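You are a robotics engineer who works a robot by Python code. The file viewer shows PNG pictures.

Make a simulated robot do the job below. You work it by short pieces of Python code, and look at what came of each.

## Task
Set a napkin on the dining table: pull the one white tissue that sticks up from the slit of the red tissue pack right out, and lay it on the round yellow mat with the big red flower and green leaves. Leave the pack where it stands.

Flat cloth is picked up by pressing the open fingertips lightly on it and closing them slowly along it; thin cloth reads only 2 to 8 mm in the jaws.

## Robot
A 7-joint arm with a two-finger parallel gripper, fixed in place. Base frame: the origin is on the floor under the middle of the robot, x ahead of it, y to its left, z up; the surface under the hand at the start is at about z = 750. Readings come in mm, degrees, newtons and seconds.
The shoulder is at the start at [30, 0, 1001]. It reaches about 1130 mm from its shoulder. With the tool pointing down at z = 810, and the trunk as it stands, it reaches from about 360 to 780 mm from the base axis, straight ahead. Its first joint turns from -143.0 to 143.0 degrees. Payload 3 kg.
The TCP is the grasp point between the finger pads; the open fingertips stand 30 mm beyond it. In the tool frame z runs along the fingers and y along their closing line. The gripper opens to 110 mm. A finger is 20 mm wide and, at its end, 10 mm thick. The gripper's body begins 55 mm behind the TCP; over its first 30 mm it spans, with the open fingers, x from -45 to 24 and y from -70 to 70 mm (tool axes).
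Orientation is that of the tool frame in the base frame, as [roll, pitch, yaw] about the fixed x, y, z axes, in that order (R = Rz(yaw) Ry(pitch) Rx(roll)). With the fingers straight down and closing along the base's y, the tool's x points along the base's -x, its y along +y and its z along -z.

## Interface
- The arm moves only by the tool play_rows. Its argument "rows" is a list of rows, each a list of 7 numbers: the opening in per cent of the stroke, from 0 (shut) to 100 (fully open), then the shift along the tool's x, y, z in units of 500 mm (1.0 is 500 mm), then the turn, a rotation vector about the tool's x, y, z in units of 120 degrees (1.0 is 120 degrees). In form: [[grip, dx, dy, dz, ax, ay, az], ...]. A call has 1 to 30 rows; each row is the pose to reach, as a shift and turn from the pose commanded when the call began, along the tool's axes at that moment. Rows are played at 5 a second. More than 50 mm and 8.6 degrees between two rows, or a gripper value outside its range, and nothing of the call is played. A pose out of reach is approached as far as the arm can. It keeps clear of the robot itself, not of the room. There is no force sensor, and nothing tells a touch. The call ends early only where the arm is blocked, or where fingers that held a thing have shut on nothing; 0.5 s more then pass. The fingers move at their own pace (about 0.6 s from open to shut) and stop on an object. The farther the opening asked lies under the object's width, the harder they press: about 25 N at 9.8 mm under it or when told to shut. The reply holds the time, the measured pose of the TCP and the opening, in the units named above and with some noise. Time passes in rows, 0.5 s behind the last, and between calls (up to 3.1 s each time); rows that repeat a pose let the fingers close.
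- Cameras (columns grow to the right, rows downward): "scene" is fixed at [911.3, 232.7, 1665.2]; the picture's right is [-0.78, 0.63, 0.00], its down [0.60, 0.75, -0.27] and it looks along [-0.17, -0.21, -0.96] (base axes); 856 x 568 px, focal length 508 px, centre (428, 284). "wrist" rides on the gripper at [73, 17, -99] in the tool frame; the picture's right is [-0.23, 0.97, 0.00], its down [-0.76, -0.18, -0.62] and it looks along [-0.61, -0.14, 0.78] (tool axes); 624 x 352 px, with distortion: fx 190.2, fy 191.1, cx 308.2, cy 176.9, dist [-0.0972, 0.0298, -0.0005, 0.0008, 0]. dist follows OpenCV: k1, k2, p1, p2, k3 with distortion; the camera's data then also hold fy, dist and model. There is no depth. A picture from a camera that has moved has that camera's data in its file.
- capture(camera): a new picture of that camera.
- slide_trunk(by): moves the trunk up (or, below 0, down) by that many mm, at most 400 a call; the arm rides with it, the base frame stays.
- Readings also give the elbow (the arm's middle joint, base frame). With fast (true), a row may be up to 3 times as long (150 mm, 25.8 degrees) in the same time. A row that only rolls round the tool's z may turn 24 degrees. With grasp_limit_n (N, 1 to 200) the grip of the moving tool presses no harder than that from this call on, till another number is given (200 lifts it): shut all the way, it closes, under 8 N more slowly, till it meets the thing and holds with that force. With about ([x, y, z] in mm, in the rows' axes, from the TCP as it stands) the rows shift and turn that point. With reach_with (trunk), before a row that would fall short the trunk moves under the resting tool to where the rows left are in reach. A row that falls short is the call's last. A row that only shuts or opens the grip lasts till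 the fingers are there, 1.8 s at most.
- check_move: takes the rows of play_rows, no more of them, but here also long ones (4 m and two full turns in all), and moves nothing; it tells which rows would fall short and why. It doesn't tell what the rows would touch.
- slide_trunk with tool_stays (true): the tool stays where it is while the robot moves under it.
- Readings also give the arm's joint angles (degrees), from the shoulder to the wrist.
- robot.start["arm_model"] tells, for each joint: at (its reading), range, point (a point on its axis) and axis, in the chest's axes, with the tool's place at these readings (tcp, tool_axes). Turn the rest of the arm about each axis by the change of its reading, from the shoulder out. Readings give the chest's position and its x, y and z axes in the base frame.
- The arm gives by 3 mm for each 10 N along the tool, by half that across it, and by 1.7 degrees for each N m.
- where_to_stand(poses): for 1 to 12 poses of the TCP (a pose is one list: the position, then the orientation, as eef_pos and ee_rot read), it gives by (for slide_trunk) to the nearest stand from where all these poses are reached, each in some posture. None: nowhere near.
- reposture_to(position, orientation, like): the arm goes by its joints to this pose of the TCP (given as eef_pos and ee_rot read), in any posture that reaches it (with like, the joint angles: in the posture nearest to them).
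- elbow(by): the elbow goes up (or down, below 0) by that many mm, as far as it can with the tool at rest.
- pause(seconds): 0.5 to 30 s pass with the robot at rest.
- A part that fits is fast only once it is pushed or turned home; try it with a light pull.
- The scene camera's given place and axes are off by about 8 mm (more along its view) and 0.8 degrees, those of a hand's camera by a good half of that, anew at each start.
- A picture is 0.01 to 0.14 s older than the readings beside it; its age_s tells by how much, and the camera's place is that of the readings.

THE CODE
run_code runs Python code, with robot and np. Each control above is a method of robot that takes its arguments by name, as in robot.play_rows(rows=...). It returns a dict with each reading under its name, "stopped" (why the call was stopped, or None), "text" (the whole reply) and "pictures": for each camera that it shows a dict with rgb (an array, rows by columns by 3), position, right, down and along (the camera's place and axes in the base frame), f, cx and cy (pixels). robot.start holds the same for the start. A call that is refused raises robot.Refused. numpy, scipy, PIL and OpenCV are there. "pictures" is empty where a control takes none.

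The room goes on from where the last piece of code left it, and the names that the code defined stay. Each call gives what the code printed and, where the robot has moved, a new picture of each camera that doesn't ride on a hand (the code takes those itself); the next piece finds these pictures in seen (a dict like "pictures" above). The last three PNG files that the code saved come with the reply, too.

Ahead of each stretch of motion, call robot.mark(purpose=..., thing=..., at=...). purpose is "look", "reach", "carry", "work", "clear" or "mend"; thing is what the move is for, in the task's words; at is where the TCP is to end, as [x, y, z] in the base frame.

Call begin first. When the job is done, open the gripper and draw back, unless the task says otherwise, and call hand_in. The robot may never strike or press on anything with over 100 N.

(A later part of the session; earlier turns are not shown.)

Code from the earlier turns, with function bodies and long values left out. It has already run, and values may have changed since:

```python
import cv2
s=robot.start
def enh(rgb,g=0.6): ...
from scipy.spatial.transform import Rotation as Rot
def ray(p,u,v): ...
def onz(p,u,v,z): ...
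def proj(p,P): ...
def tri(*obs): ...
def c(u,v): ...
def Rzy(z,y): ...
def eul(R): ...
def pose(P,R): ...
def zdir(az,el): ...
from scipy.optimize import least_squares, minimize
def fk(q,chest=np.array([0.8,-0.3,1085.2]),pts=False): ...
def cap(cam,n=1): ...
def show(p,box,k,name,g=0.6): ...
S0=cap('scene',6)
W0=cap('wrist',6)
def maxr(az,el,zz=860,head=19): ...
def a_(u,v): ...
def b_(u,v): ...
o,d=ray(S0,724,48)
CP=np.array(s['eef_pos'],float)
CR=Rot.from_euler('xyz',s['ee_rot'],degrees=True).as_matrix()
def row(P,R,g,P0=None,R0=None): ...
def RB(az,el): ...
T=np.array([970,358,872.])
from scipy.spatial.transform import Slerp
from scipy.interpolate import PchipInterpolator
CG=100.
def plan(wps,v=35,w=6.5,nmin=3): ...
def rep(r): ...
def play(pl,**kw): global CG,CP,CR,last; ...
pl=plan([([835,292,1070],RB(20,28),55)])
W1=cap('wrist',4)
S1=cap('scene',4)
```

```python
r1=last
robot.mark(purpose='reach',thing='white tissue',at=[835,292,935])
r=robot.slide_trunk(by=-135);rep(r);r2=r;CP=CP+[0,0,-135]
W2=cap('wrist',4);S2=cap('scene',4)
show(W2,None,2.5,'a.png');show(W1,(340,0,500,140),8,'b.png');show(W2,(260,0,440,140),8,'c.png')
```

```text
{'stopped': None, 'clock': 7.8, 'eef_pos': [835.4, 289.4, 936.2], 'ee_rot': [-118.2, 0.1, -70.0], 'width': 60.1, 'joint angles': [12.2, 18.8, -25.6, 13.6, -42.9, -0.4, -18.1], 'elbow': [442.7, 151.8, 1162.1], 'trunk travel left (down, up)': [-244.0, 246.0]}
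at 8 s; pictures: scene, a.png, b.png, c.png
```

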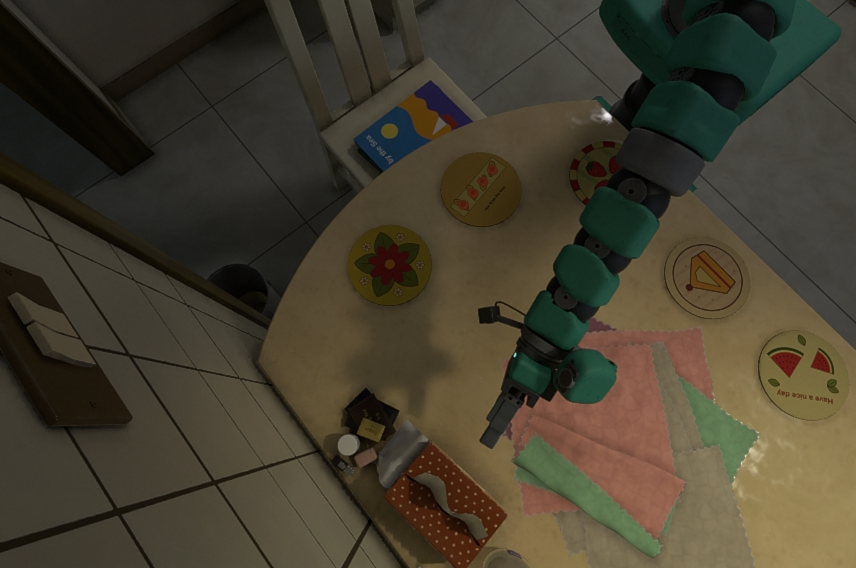

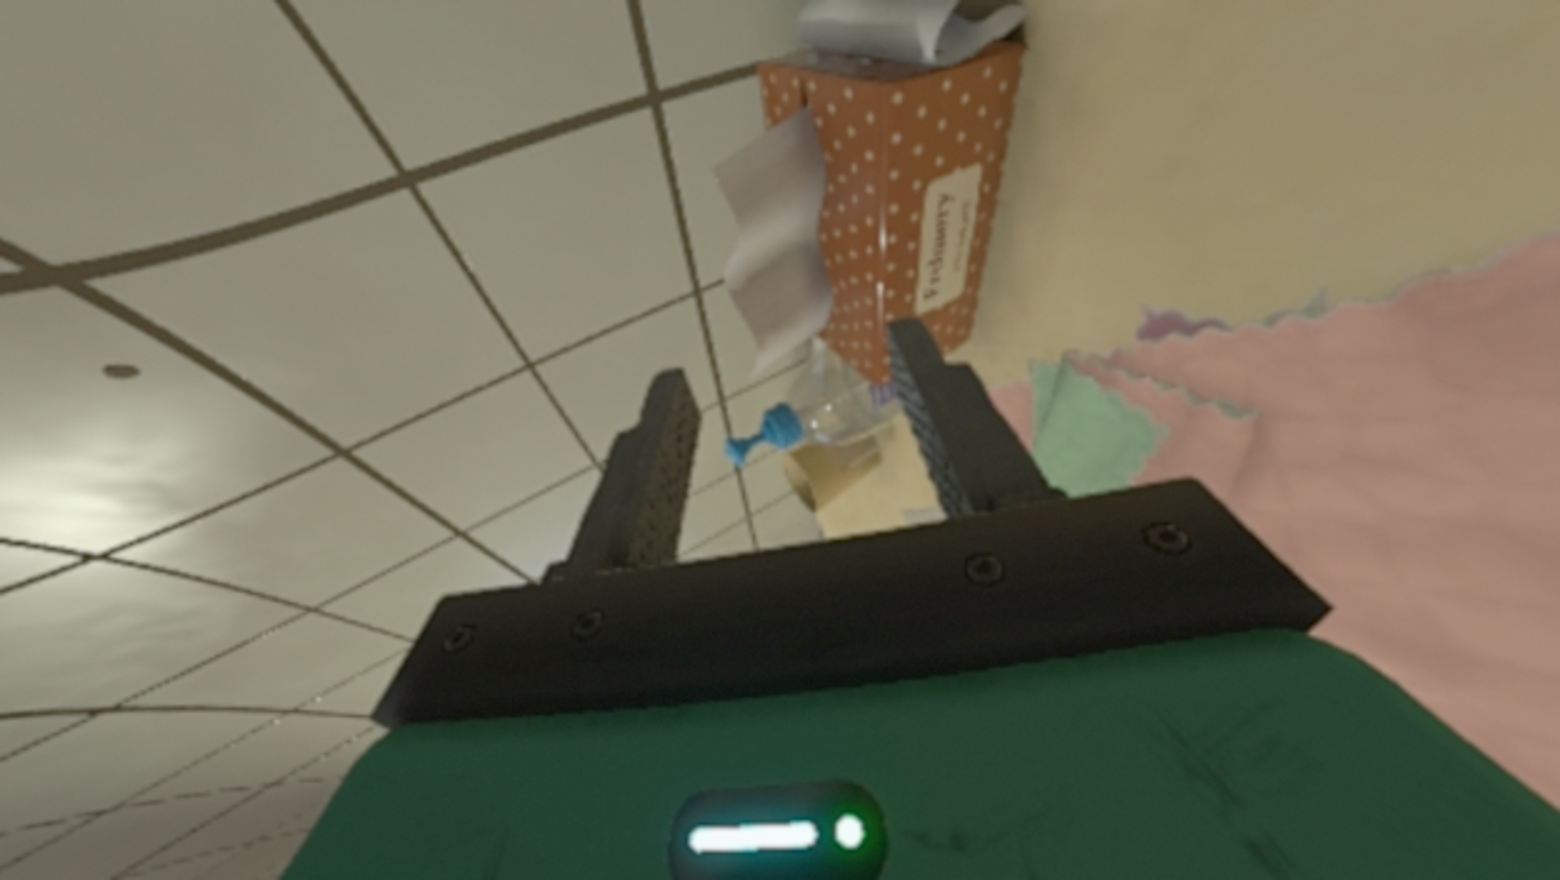

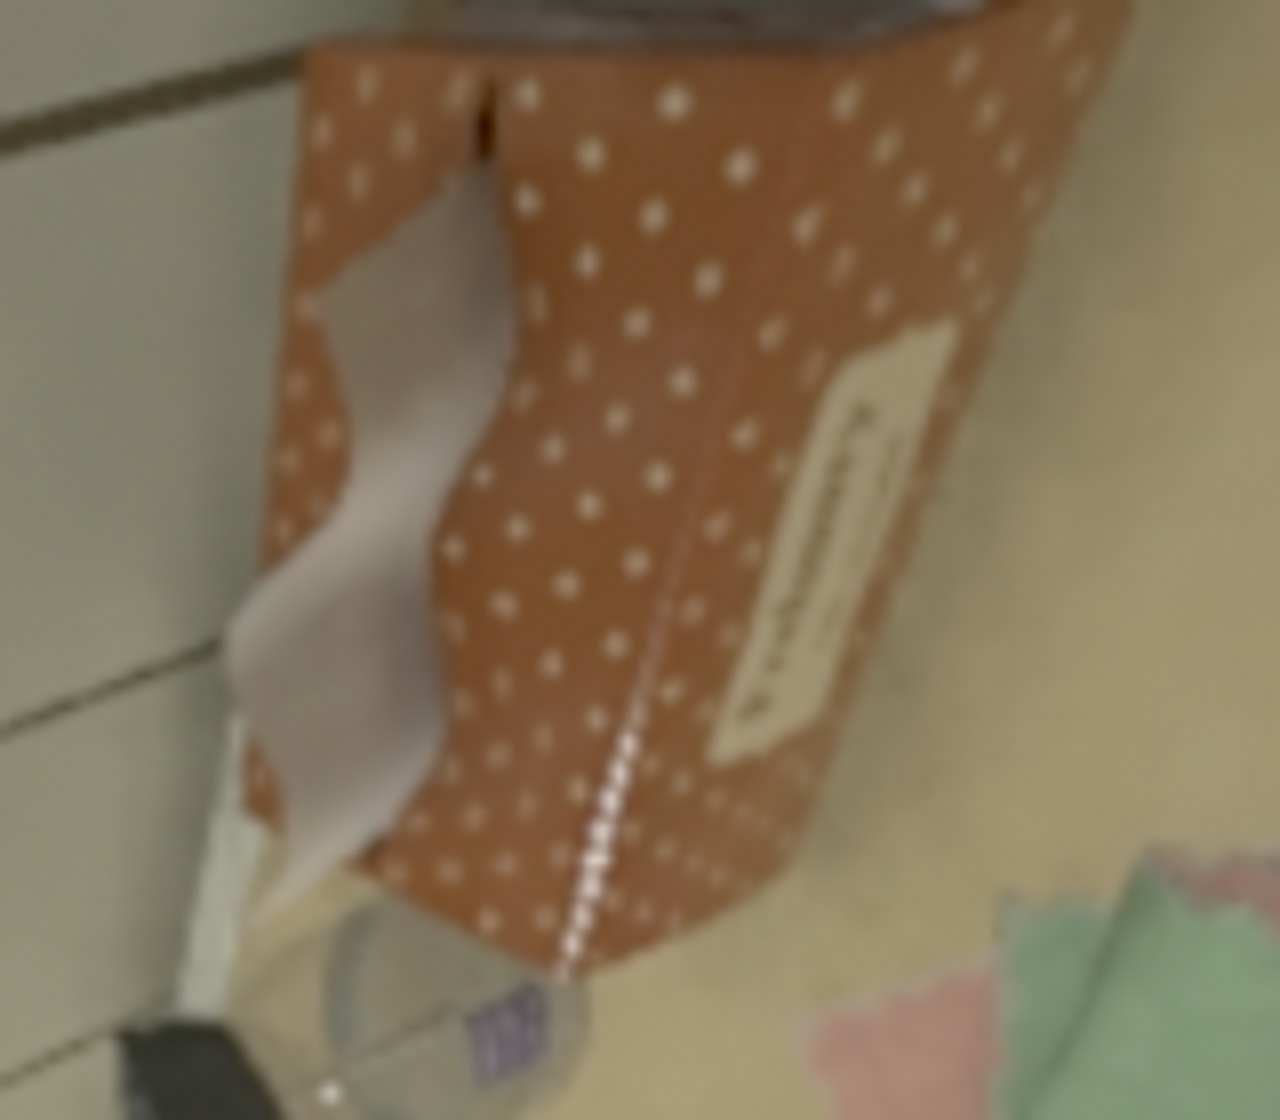

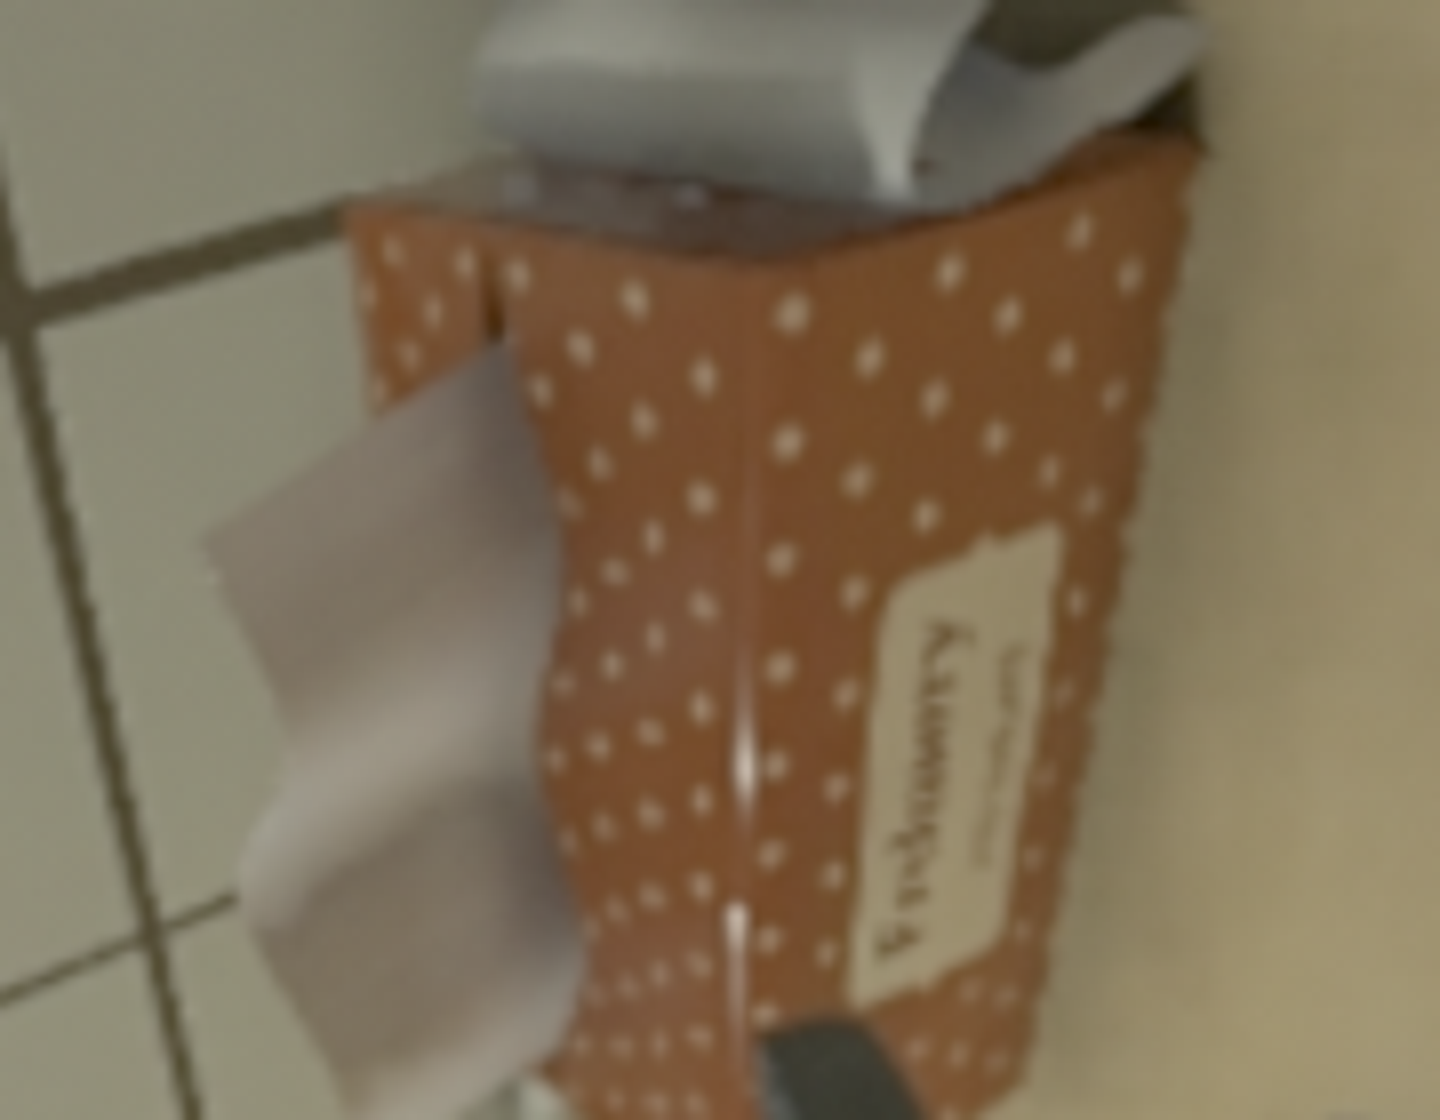

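```python
def w1(u,v): return (W1,340+u/8-.5,v/8-.5)
def w2(u,v): return (W2,260+u/8-.5,v/8-.5)
def w2f(u,v): return (W2,u/2.5-.5,v/2.5-.5)
pts={'dotA':(w1(527,95),w2(516,274),a_(243,328)),
'dotB':(w1(675,101),w2(635,298),a_(342,215)),
'dotC':(w1(741,165),w2(704,375),a_(417,185)),
'dotD':(w1(590,153),w2(581,346),a_(323,294)),
'backcorner':(w1(306,47),w2(343,205),a_(30,530)),
'tis_top_near':(w1(315,295),w2(200,540),a_(367,340)),
'tis_base_near':(w1(485,160),w2(503,338),a_(245,378)),
'tis_top_far':(w1(255,925),w2f(755,378),a_(865,843)),
'corner_far':(w1(562,985),w2f(878,385),a_(1020,680))}
XX={}
for k,(a,b,c_) in pts.items():
    X,e=tri(a,b);XX[k]=X;print(k,X,e,'scene resid',np.array(c_)-proj(S0,X))
print('bottom corner',onz(W2,*w2(1200,150)[1:],750))
# wrist camera check with fingertips
def tw(r,v): return np.array(r['eef_pos'])+Rot.from_euler('xyz',r['ee_rot'],degrees=True).apply(v)
for v in([10,30,30],[10,-30,30],[-10,-30,30]):print(v,(proj(W2,tw(r2,v))+.5)*2.5)
for S,rr in((S1,r1),(S2,r2)):
    print([proj(S,tw(rr,v)) for v in([10,-40,30],[-10,-40,30])])
show(S1,(470,400,550,470),10,'a.png');show(S2,(460,400,540,470),10,'b.png');show(W2,(240,90,400,190),8,'c.png')
```

```text
dotA [986.4 274.1 823.9] [0.5, 0.5] scene resid [ 2.94 -9.59]
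dotB [958.1 269.7 823.4] [0.6, 0.6] scene resid [ 2.8  -9.26]
dotC [943.2 274.9 822.7] [0.6, 0.6] scene resid [ 2.66 -9.42]
dotD [971.  279.4 822.9] [0.7, 0.7] scene resid [  3.03 -10.  ]
backcorner [1041.1  277.4  822.7] [0.7, 0.7] scene resid [ 3.01 -9.84]
tis_top_near [966.6 286.7 887.9] [0.7, 0.7] scene resid [  3.92 -10.68]
tis_base_near [993.1 285.2 821.8] [0.5, 0.5] scene resid [  2.12 -12.05]
tis_top_far [943.6 396.5 891.5] [2.2, 2.2] scene resid [ 3.94 -2.97]
corner_far [913.8 422.  819.9] [0.5, 0.5] scene resid [  2.51 -14.38]
bottom corner [930.75 259.95 750.  ]
[10, 30, 30] [863.63 321.36]
[10, -30, 30] [667.68 363.01]
[-10, -30, 30] [689.08 415.14]
[array([485.96, 457.22]), array([502.34, 467.53])]
[array([475.19, 450.77]), array([488.34, 459.05])]
at 8 s; pictures: a.png, b.png, c.png
```

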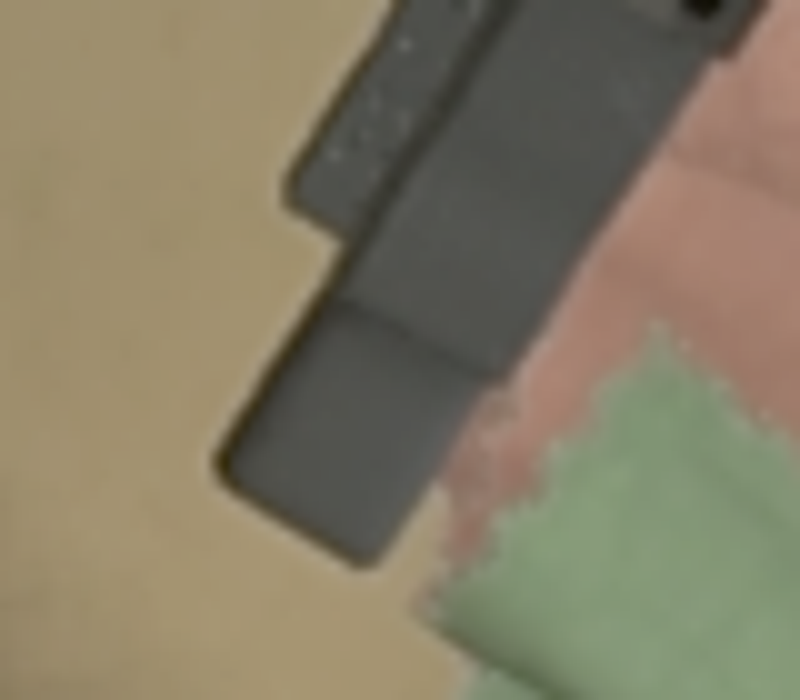

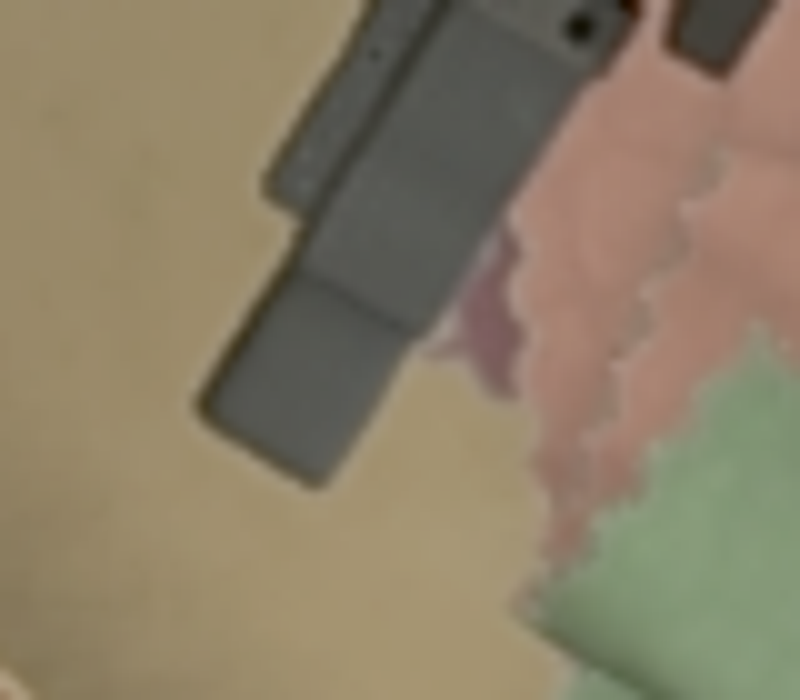

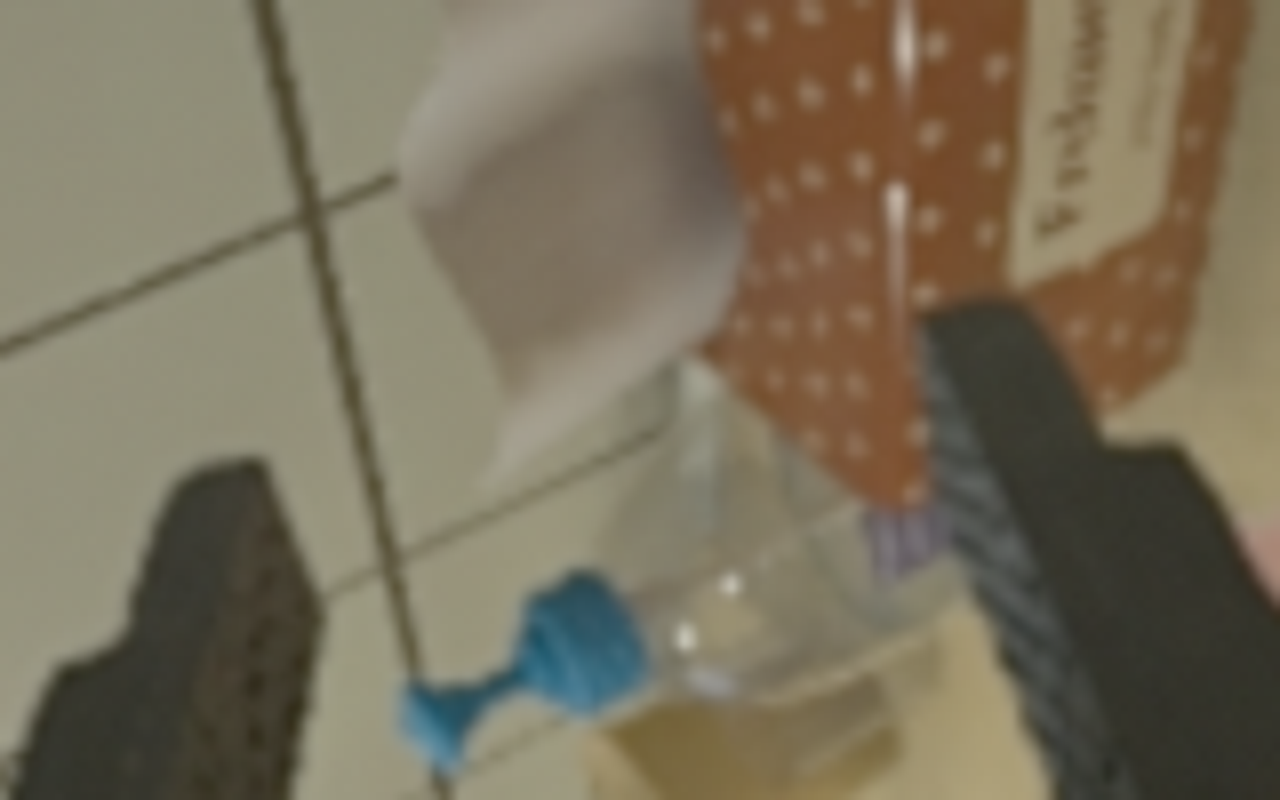

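```python
def poseR(r): return Rot.from_euler('xyz',r['ee_rot'],degrees=True).as_matrix()
def corr(p,x):
    q=dict(p);M=np.column_stack([p['right'],p['down'],p['along']])
    q['position']=np.array(p['position'])+M@x[:3];M=M@Rot.from_rotvec(np.radians(x[3:])).as_matrix()
    q['right'],q['down'],q['along']=M.T;return q
def c2(u,v): return (W2,240+u/8-.5,90+v/8-.5)
free={k:[a,b,(S0,*c_)] for k,(a,b,c_) in pts.items()}
free['tis_top_far'][1]=c2(485,492);free['tis_top_far'].append((W0,*b_(478,578)));free['corner_far'].append((W0,*b_(376,340)))
free['flower']=[(S0,389.3,264),(W0,358,190)];free['peach']=[(S0,480.5,189),(W0,346,107.5)]
free['greentip']=[(S0,320+1080/5-.5,370+313/5-.5),w2f(1170,430),(W1,1325/2.5-.5,316/2.5-.5)]
free['purple']=[(S0,570.5,304),(W0,480.5,92.5)]
sig={'tis_top_far':2,'corner_far':1.5,'peach':1.5,'purple':1.5,'tis_base_near':1.2,'greentip':1}
known=[(S1,490.8,445.8,tw(r1,[10,-38,30]),1),(S1,506.3,456.7,tw(r1,[-10,-40,30]),1),(S2,478.8,440.3,tw(r2,[10,-38,30]),1),(S2,491.4,448.7,tw(r2,[-10,-40,30]),1),
 (S1,497.5,419.3,tw(r1,[10,32,30]),1),(S2,485.5,418.8,tw(r2,[10,32,30]),1),
 (S0,440+667/7-.5,616/7-.5,tw(s,[-10,65,30]),1),(S0,440+288/7-.5,245/7-.5,tw(s,[-10,-55,30]),1),
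 (*c2(918,312),tw(r2,[10,30.5,30]),1),(*c2(262,455),tw(r2,[10,-30.5,30]),1),(*c2(324,605),tw(r2,[-10,-30.5,30]),1)]
keys=list(free)
def res(x):
    xs,xw=x[:6],x[6:12];X=x[12:].reshape(-1,3);o=[xs/[6,6,10,.6,.6,.6],xw/[3.5,3.5,5,.4,.4,.4]]
    cc={id(p):corr(p,xw if 'dist' in p else xs) for p in(S0,S1,S2,W0,W1,W2)}
    for k,P in zip(keys,X):
        for p,u,v in free[k]:o.append((proj(cc[id(p)],P)-[u,v])/sig.get(k,.6))
        if k in('flower','peach','purple'):o.append([(P[2]-753)/3])
    for p,u,v,P,sg in known:o.append((proj(cc[id(p)],P)-[u,v])/sg)
    return np.concatenate(o)
x0=np.r_[np.zeros(12),np.concatenate([tri(*free[k])[0] for k in keys])]
sol=least_squares(res,x0,loss='soft_l1');XS,XW=sol.x[:6],sol.x[6:12]
print(XS,XW,np.sqrt(np.mean(sol.fun**2)),sol.fun[-22:])
for k,P in zip(keys,sol.x[12:].reshape(-1,3)):print(k,P)
Sc,W1c,W2c=corr(S0,XS),corr(W1,XW),corr(W2,XW)
edge=[(367,340),(420,358),(465,375),(500,405),(522,445),(532,520),(543,600),(562,645),(595,662),(640,667),(690,668),(745,676),(795,712),(830,780),(865,843)]
zt=sol.x[12:].reshape(-1,3)[keys.index('tis_top_near')][2]
E=np.array([onz(Sc,*a_(*e),zt+1) for e in edge]);print(np.c_[E,np.hypot(E[:,0]-30,E[:,1])])
def over(p,box,k,name,P,g=.6):
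    show(p,box,k,name,g);im=cv2.imread(name)
    for X in P:
        u,v=(proj(p,X)+.5-box[:2])*k;cv2.circle(im,(int(u),int(v)),4,(0,0,255),-1)
    cv2.imwrite(name,im)
over(W1c,(340,0,500,140),7,'a.png',E);over(W2c,(260,20,420,170),7,'b.png',E)
```

```text
[-5.11  0.52  1.7  -0.94  0.34  0.89] [-4.45  0.36 -0.67  0.17 -0.25  0.58] 0.546733657954652 [-0.41  0.22  0.33  0.12 -0.19 -0.3   0.22 -0.03 -0.11 -0.52 -0.05 -0.88
 -0.16  0.24  0.27  0.34 -2.37 -0.7   0.18 -0.94  0.76  0.99]
dotA [986.21 272.97 828.21]
dotB [958.3  268.94 827.62]
dotC [943.42 274.23 827.11]
dotD [970.39 278.16 827.81]
backcorner [1040.62  275.8   826.8 ]
tis_top_near [965.59 284.82 892.8 ]
tis_base_near [991.   282.58 828.1 ]
tis_top_far [950.4  402.83 895.03]
corner_far [912.36 415.93 830.33]
flower [791.52 -31.06 751.45]
peach [556.54 -36.75 751.46]
greentip [787.61 365.05 766.36]
purple [582.79 241.75 752.59]
[[ 964.79  285.31  893.8   977.36]
 [ 959.45  293.67  893.8   974.74]
 [ 955.1   300.98  893.8   972.83]
 [ 953.53  308.8   893.8   973.79]
 [ 954.81  316.39  893.8   977.44]
 [ 961.45  327.    893.8   987.18]
 [ 968.42  338.25  893.8   997.52]
 [ 970.59  345.97  893.8  1002.2 ]
 [ 967.92  351.76  893.8  1001.71]
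 [ 962.38  357.41  893.8   998.54]
 [ 955.75  363.12  893.8   994.42]
 [ 949.18  370.25  893.8   990.95]
 [ 946.27  380.22  893.8   992.02]
 [ 948.76  392.32  893.8   999.01]
 [ 950.7   403.74  893.8  1005.34]]
at 8 s; pictures: a.png, b.png
```

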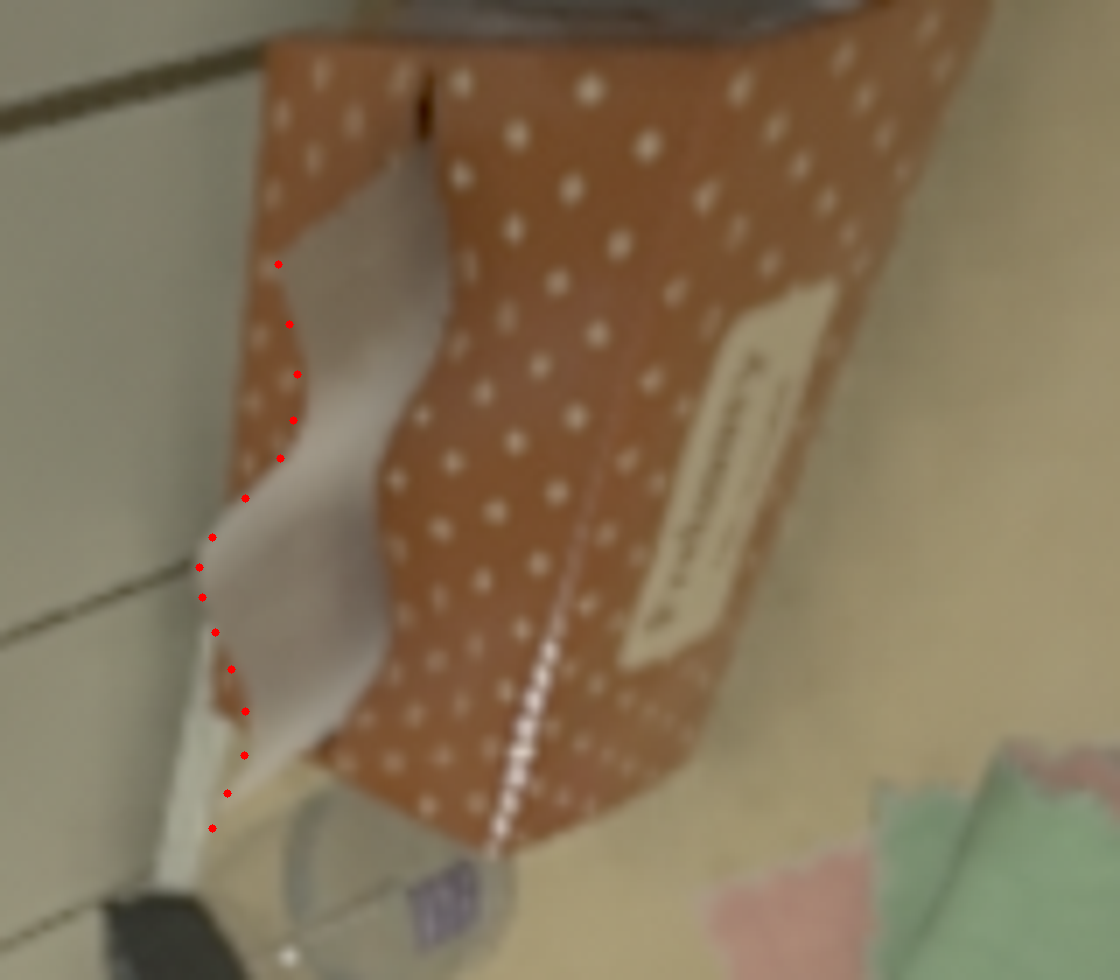

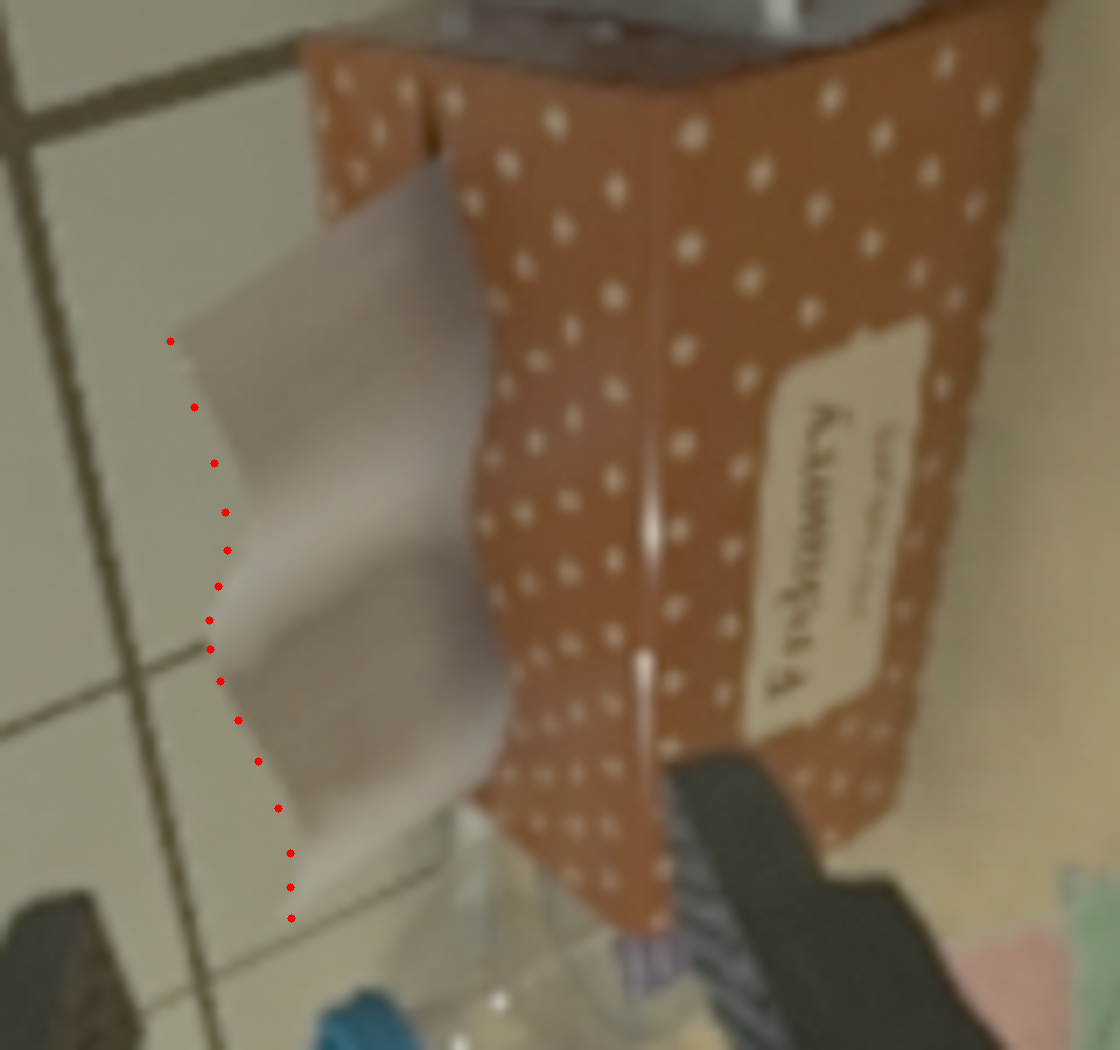

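```python
CP=np.array([835.6,289.6,936.0])
RGp=RB(21,25);T=np.array([976,354,867.]);PG=T-30*RGp[:,2]
for ex in (0,3,6): print(ex,robot.check_move(rows=[row(PG-50*RGp[:,2],RGp,48),row(PG+ex*zdir(21,0),RGp,48)])['text'][:150])
robot.mark(purpose='reach',thing='white tissue',at=PG.round(1).tolist())
pl=plan([(PG-55*RGp[:,2],RGp,48),(PG,RGp,48)],v=18);print(len(pl))
r=play(pl)
W3=corr(cap('wrist',4),XW);S3=corr(cap('scene',4),XS)
show(W3,(200,20,460,240),5,'a.png');show(S3,(380,400,560,568),6,'b.png')
```

```text
0 every row is in reach
3 every row is in reach
6 would fall short: row 2 (row 2: the arm can't take that pose from this posture; short by 3.0 mm and 0.0 degrees; no clear posture reaches the last pos
10
{'stopped': None, 'clock': 10.9, 'eef_pos': [951.9, 347.3, 878.8], 'ee_rot': [-115.0, 0.2, -69.0], 'width': 53.7, 'joint angles': [-13.3, 33.5, -5.1, -3.2, -6.4, 9.2, -85.0], 'elbow': [532.1, 175.0, 985.5], 'trunk travel left (down, up)': [-244.0, 246.0]}
at 11 s; pictures: scene, a.png, b.png
```

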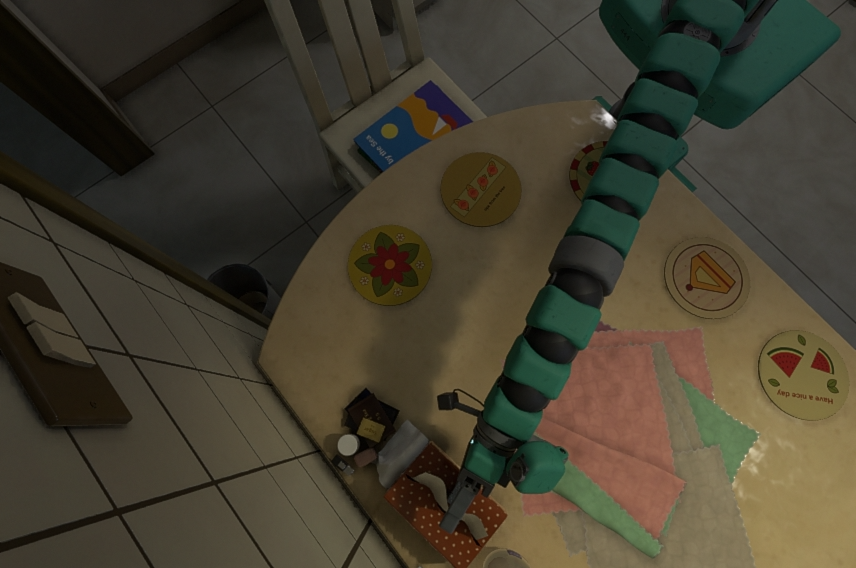

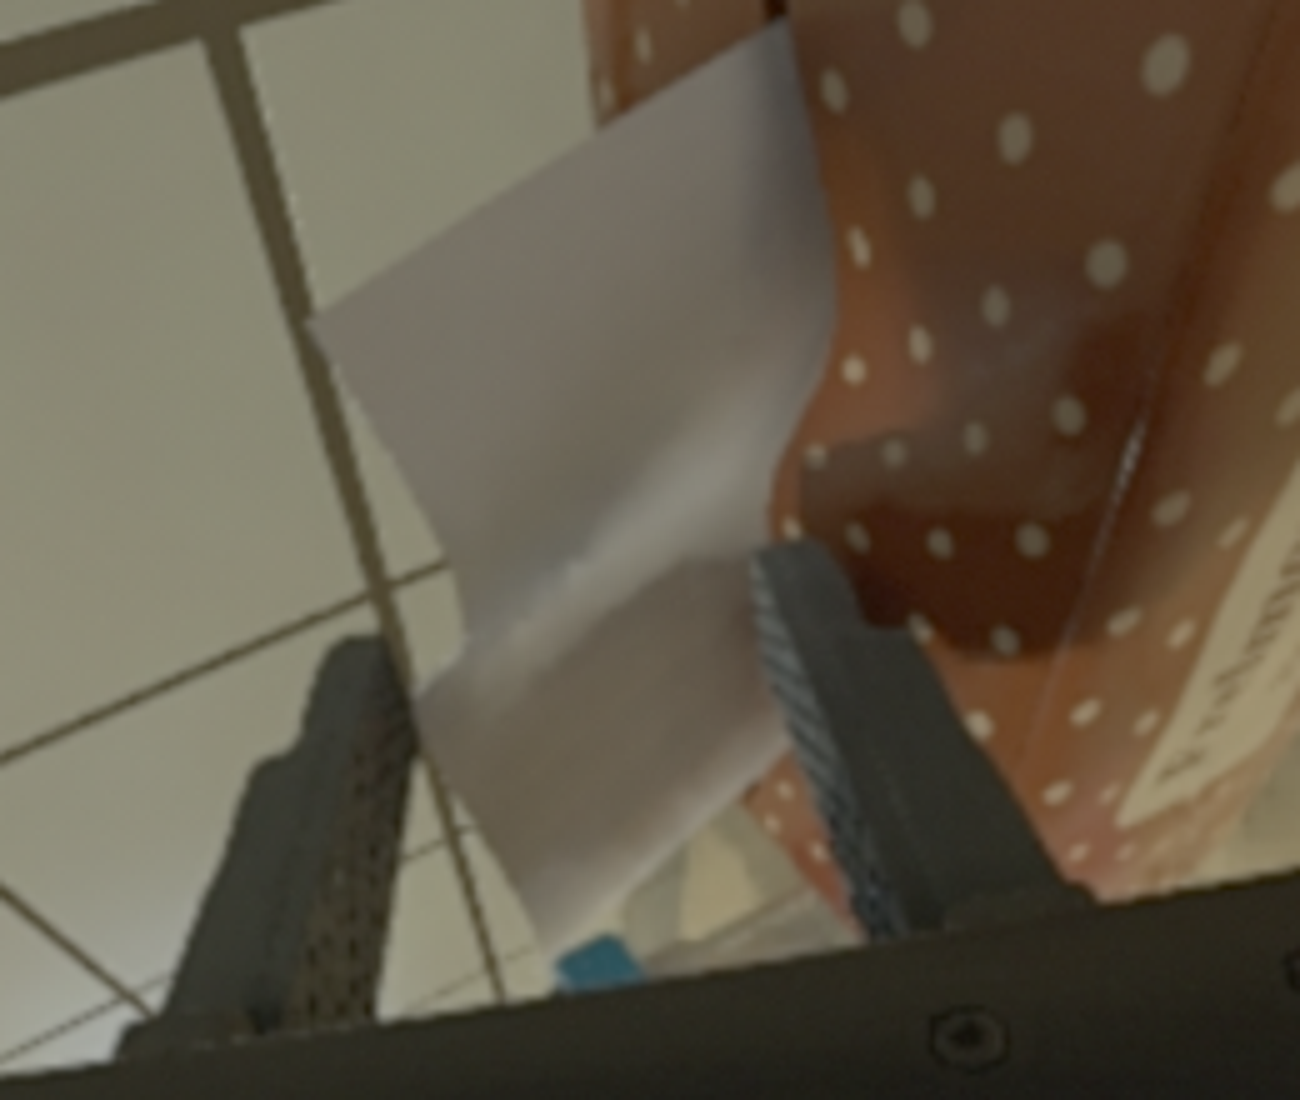

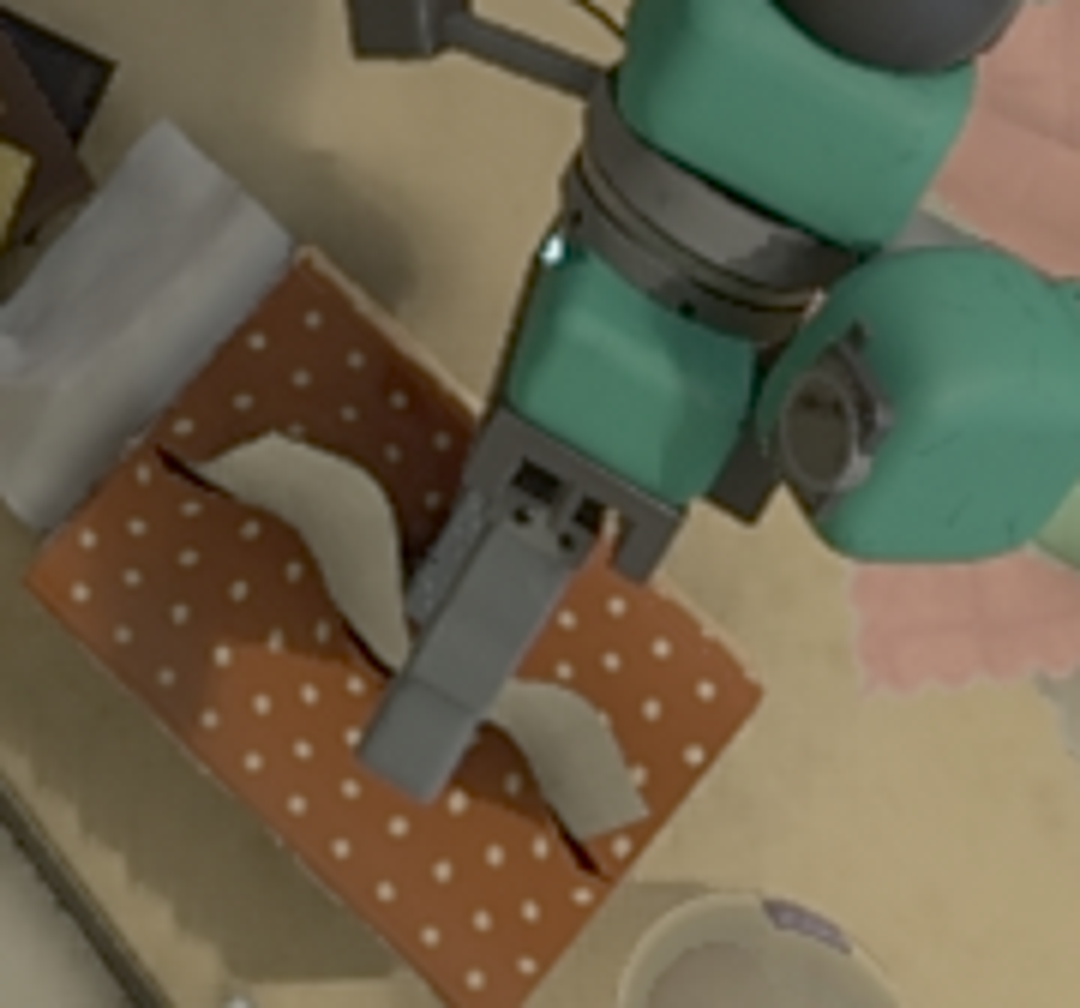

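```python
robot.mark(purpose='reach',thing='white tissue',at=PG.round(1).tolist())
r=play([(CP,CR,g) for g in (38,28,18,9,0)])
W4=corr(cap('wrist',4),XW);S4=corr(cap('scene',4),XS)
show(W4,(200,20,460,240),5,'a.png');show(S4,(380,400,560,568),6,'b.png')
```

```text
{'stopped': None, 'clock': 23.4, 'eef_pos': [951.8, 346.0, 880.0], 'ee_rot': [-114.9, -0.2, -69.2], 'width': 1.8, 'joint angles': [-13.4, 33.4, -5.0, -3.1, -6.5, 9.2, -85.1], 'elbow': [532.5, 175.4, 985.9], 'trunk travel left (down, up)': [-244.0, 246.0]}
at 24 s; pictures: scene, a.png, b.png
```

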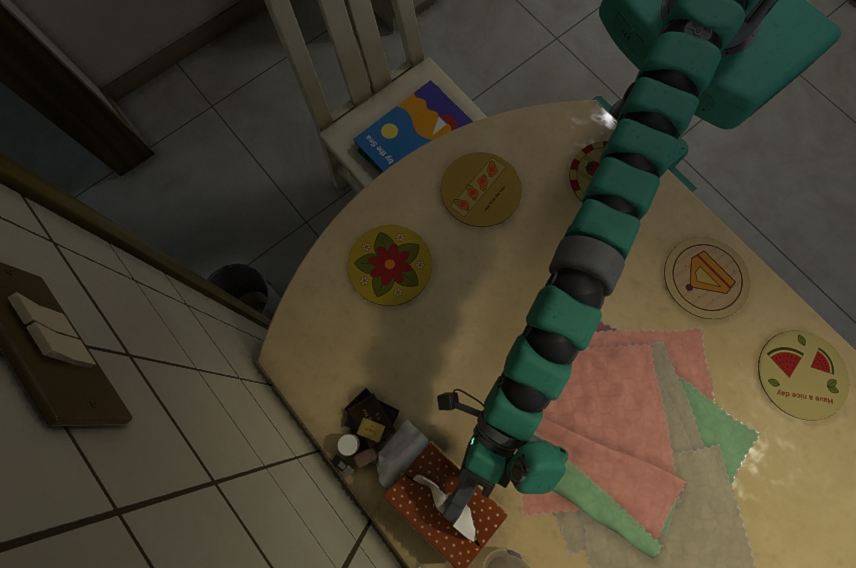

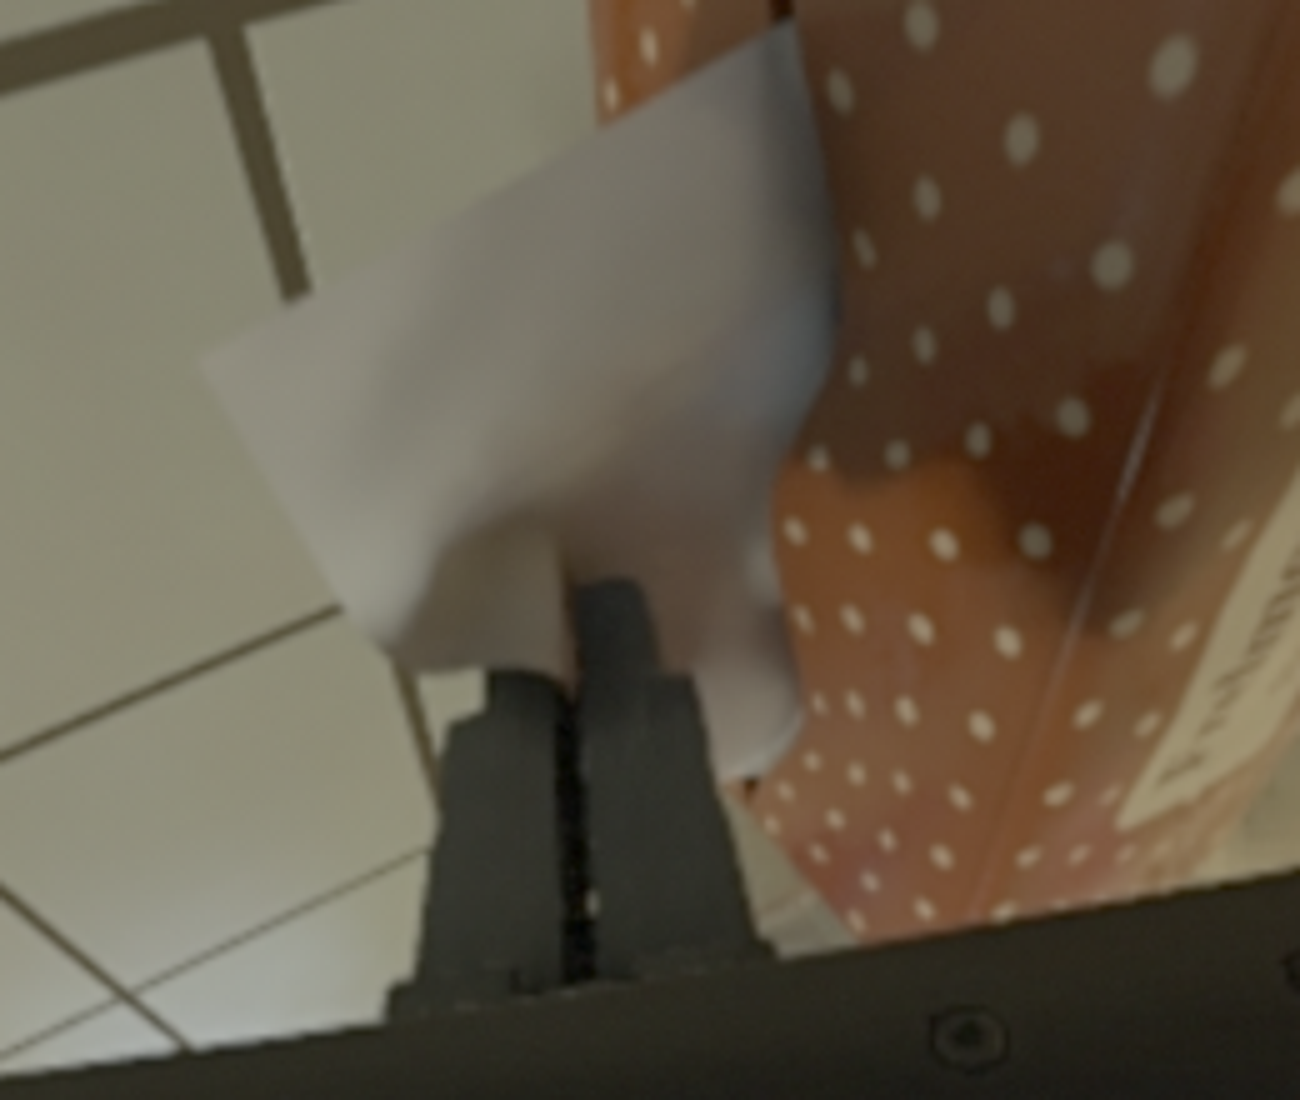

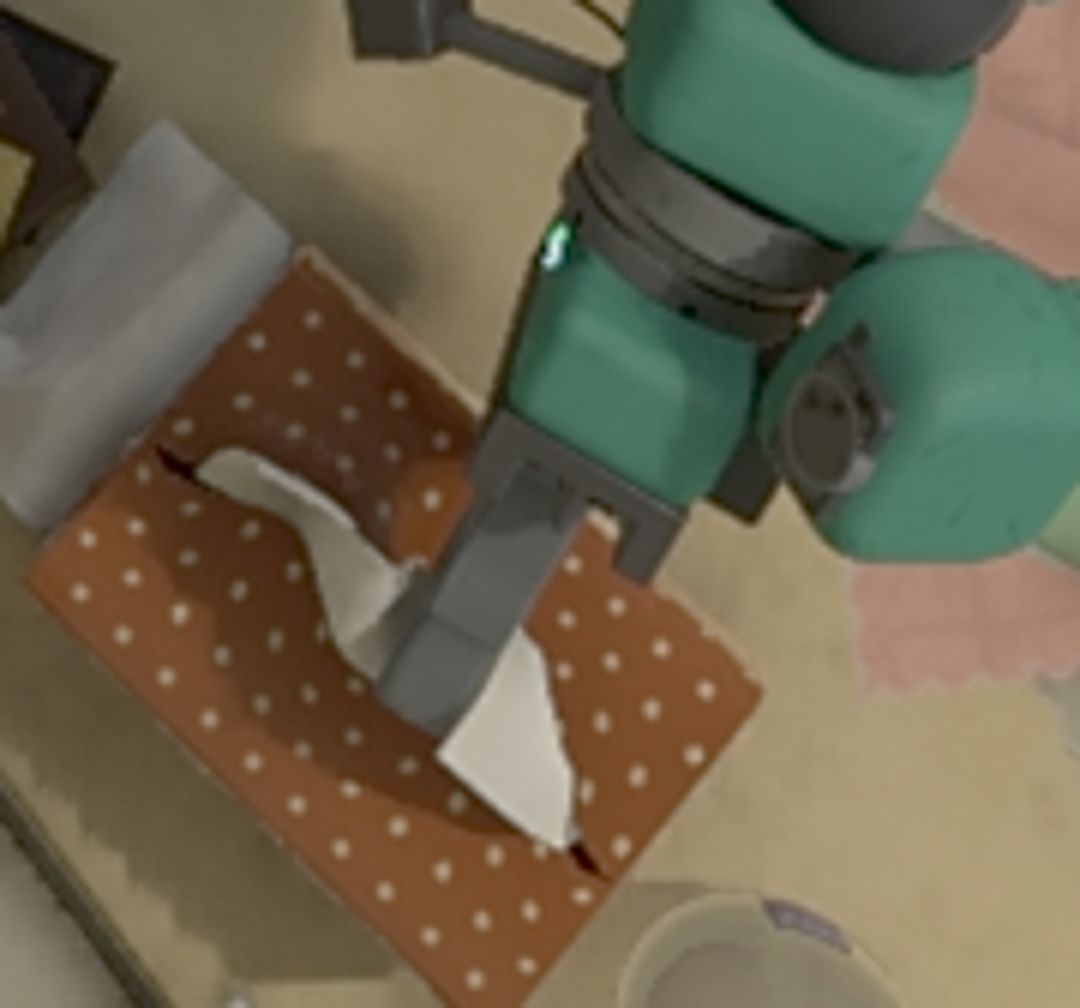

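```python
P1=PG+[0,0,115]-28*zdir(21,0)
robot.mark(purpose='work',thing='white tissue',at=P1.round(1).tolist())
pl=plan([(P1,RGp,0)],v=13);print(len(pl))
r=play(pl)
W5=corr(cap('wrist',2),XW);S5=corr(cap('scene',2),XS)
show(W5,None,2.5,'a.png');show(S5,(380,400,560,568),6,'b.png')
```

```text
12
{'stopped': None, 'clock': 26.6, 'eef_pos': [924.2, 335.8, 993.8], 'ee_rot': [-114.9, -0.2, -69.2], 'width': 1.8, 'joint angles': [-9.8, 25.1, -7.5, 5.1, -4.6, 6.4, -81.1], 'elbow': [508.5, 167.5, 1133.2], 'trunk travel left (down, up)': [-244.0, 246.0]}
at 27 s; pictures: scene, a.png, b.png
```

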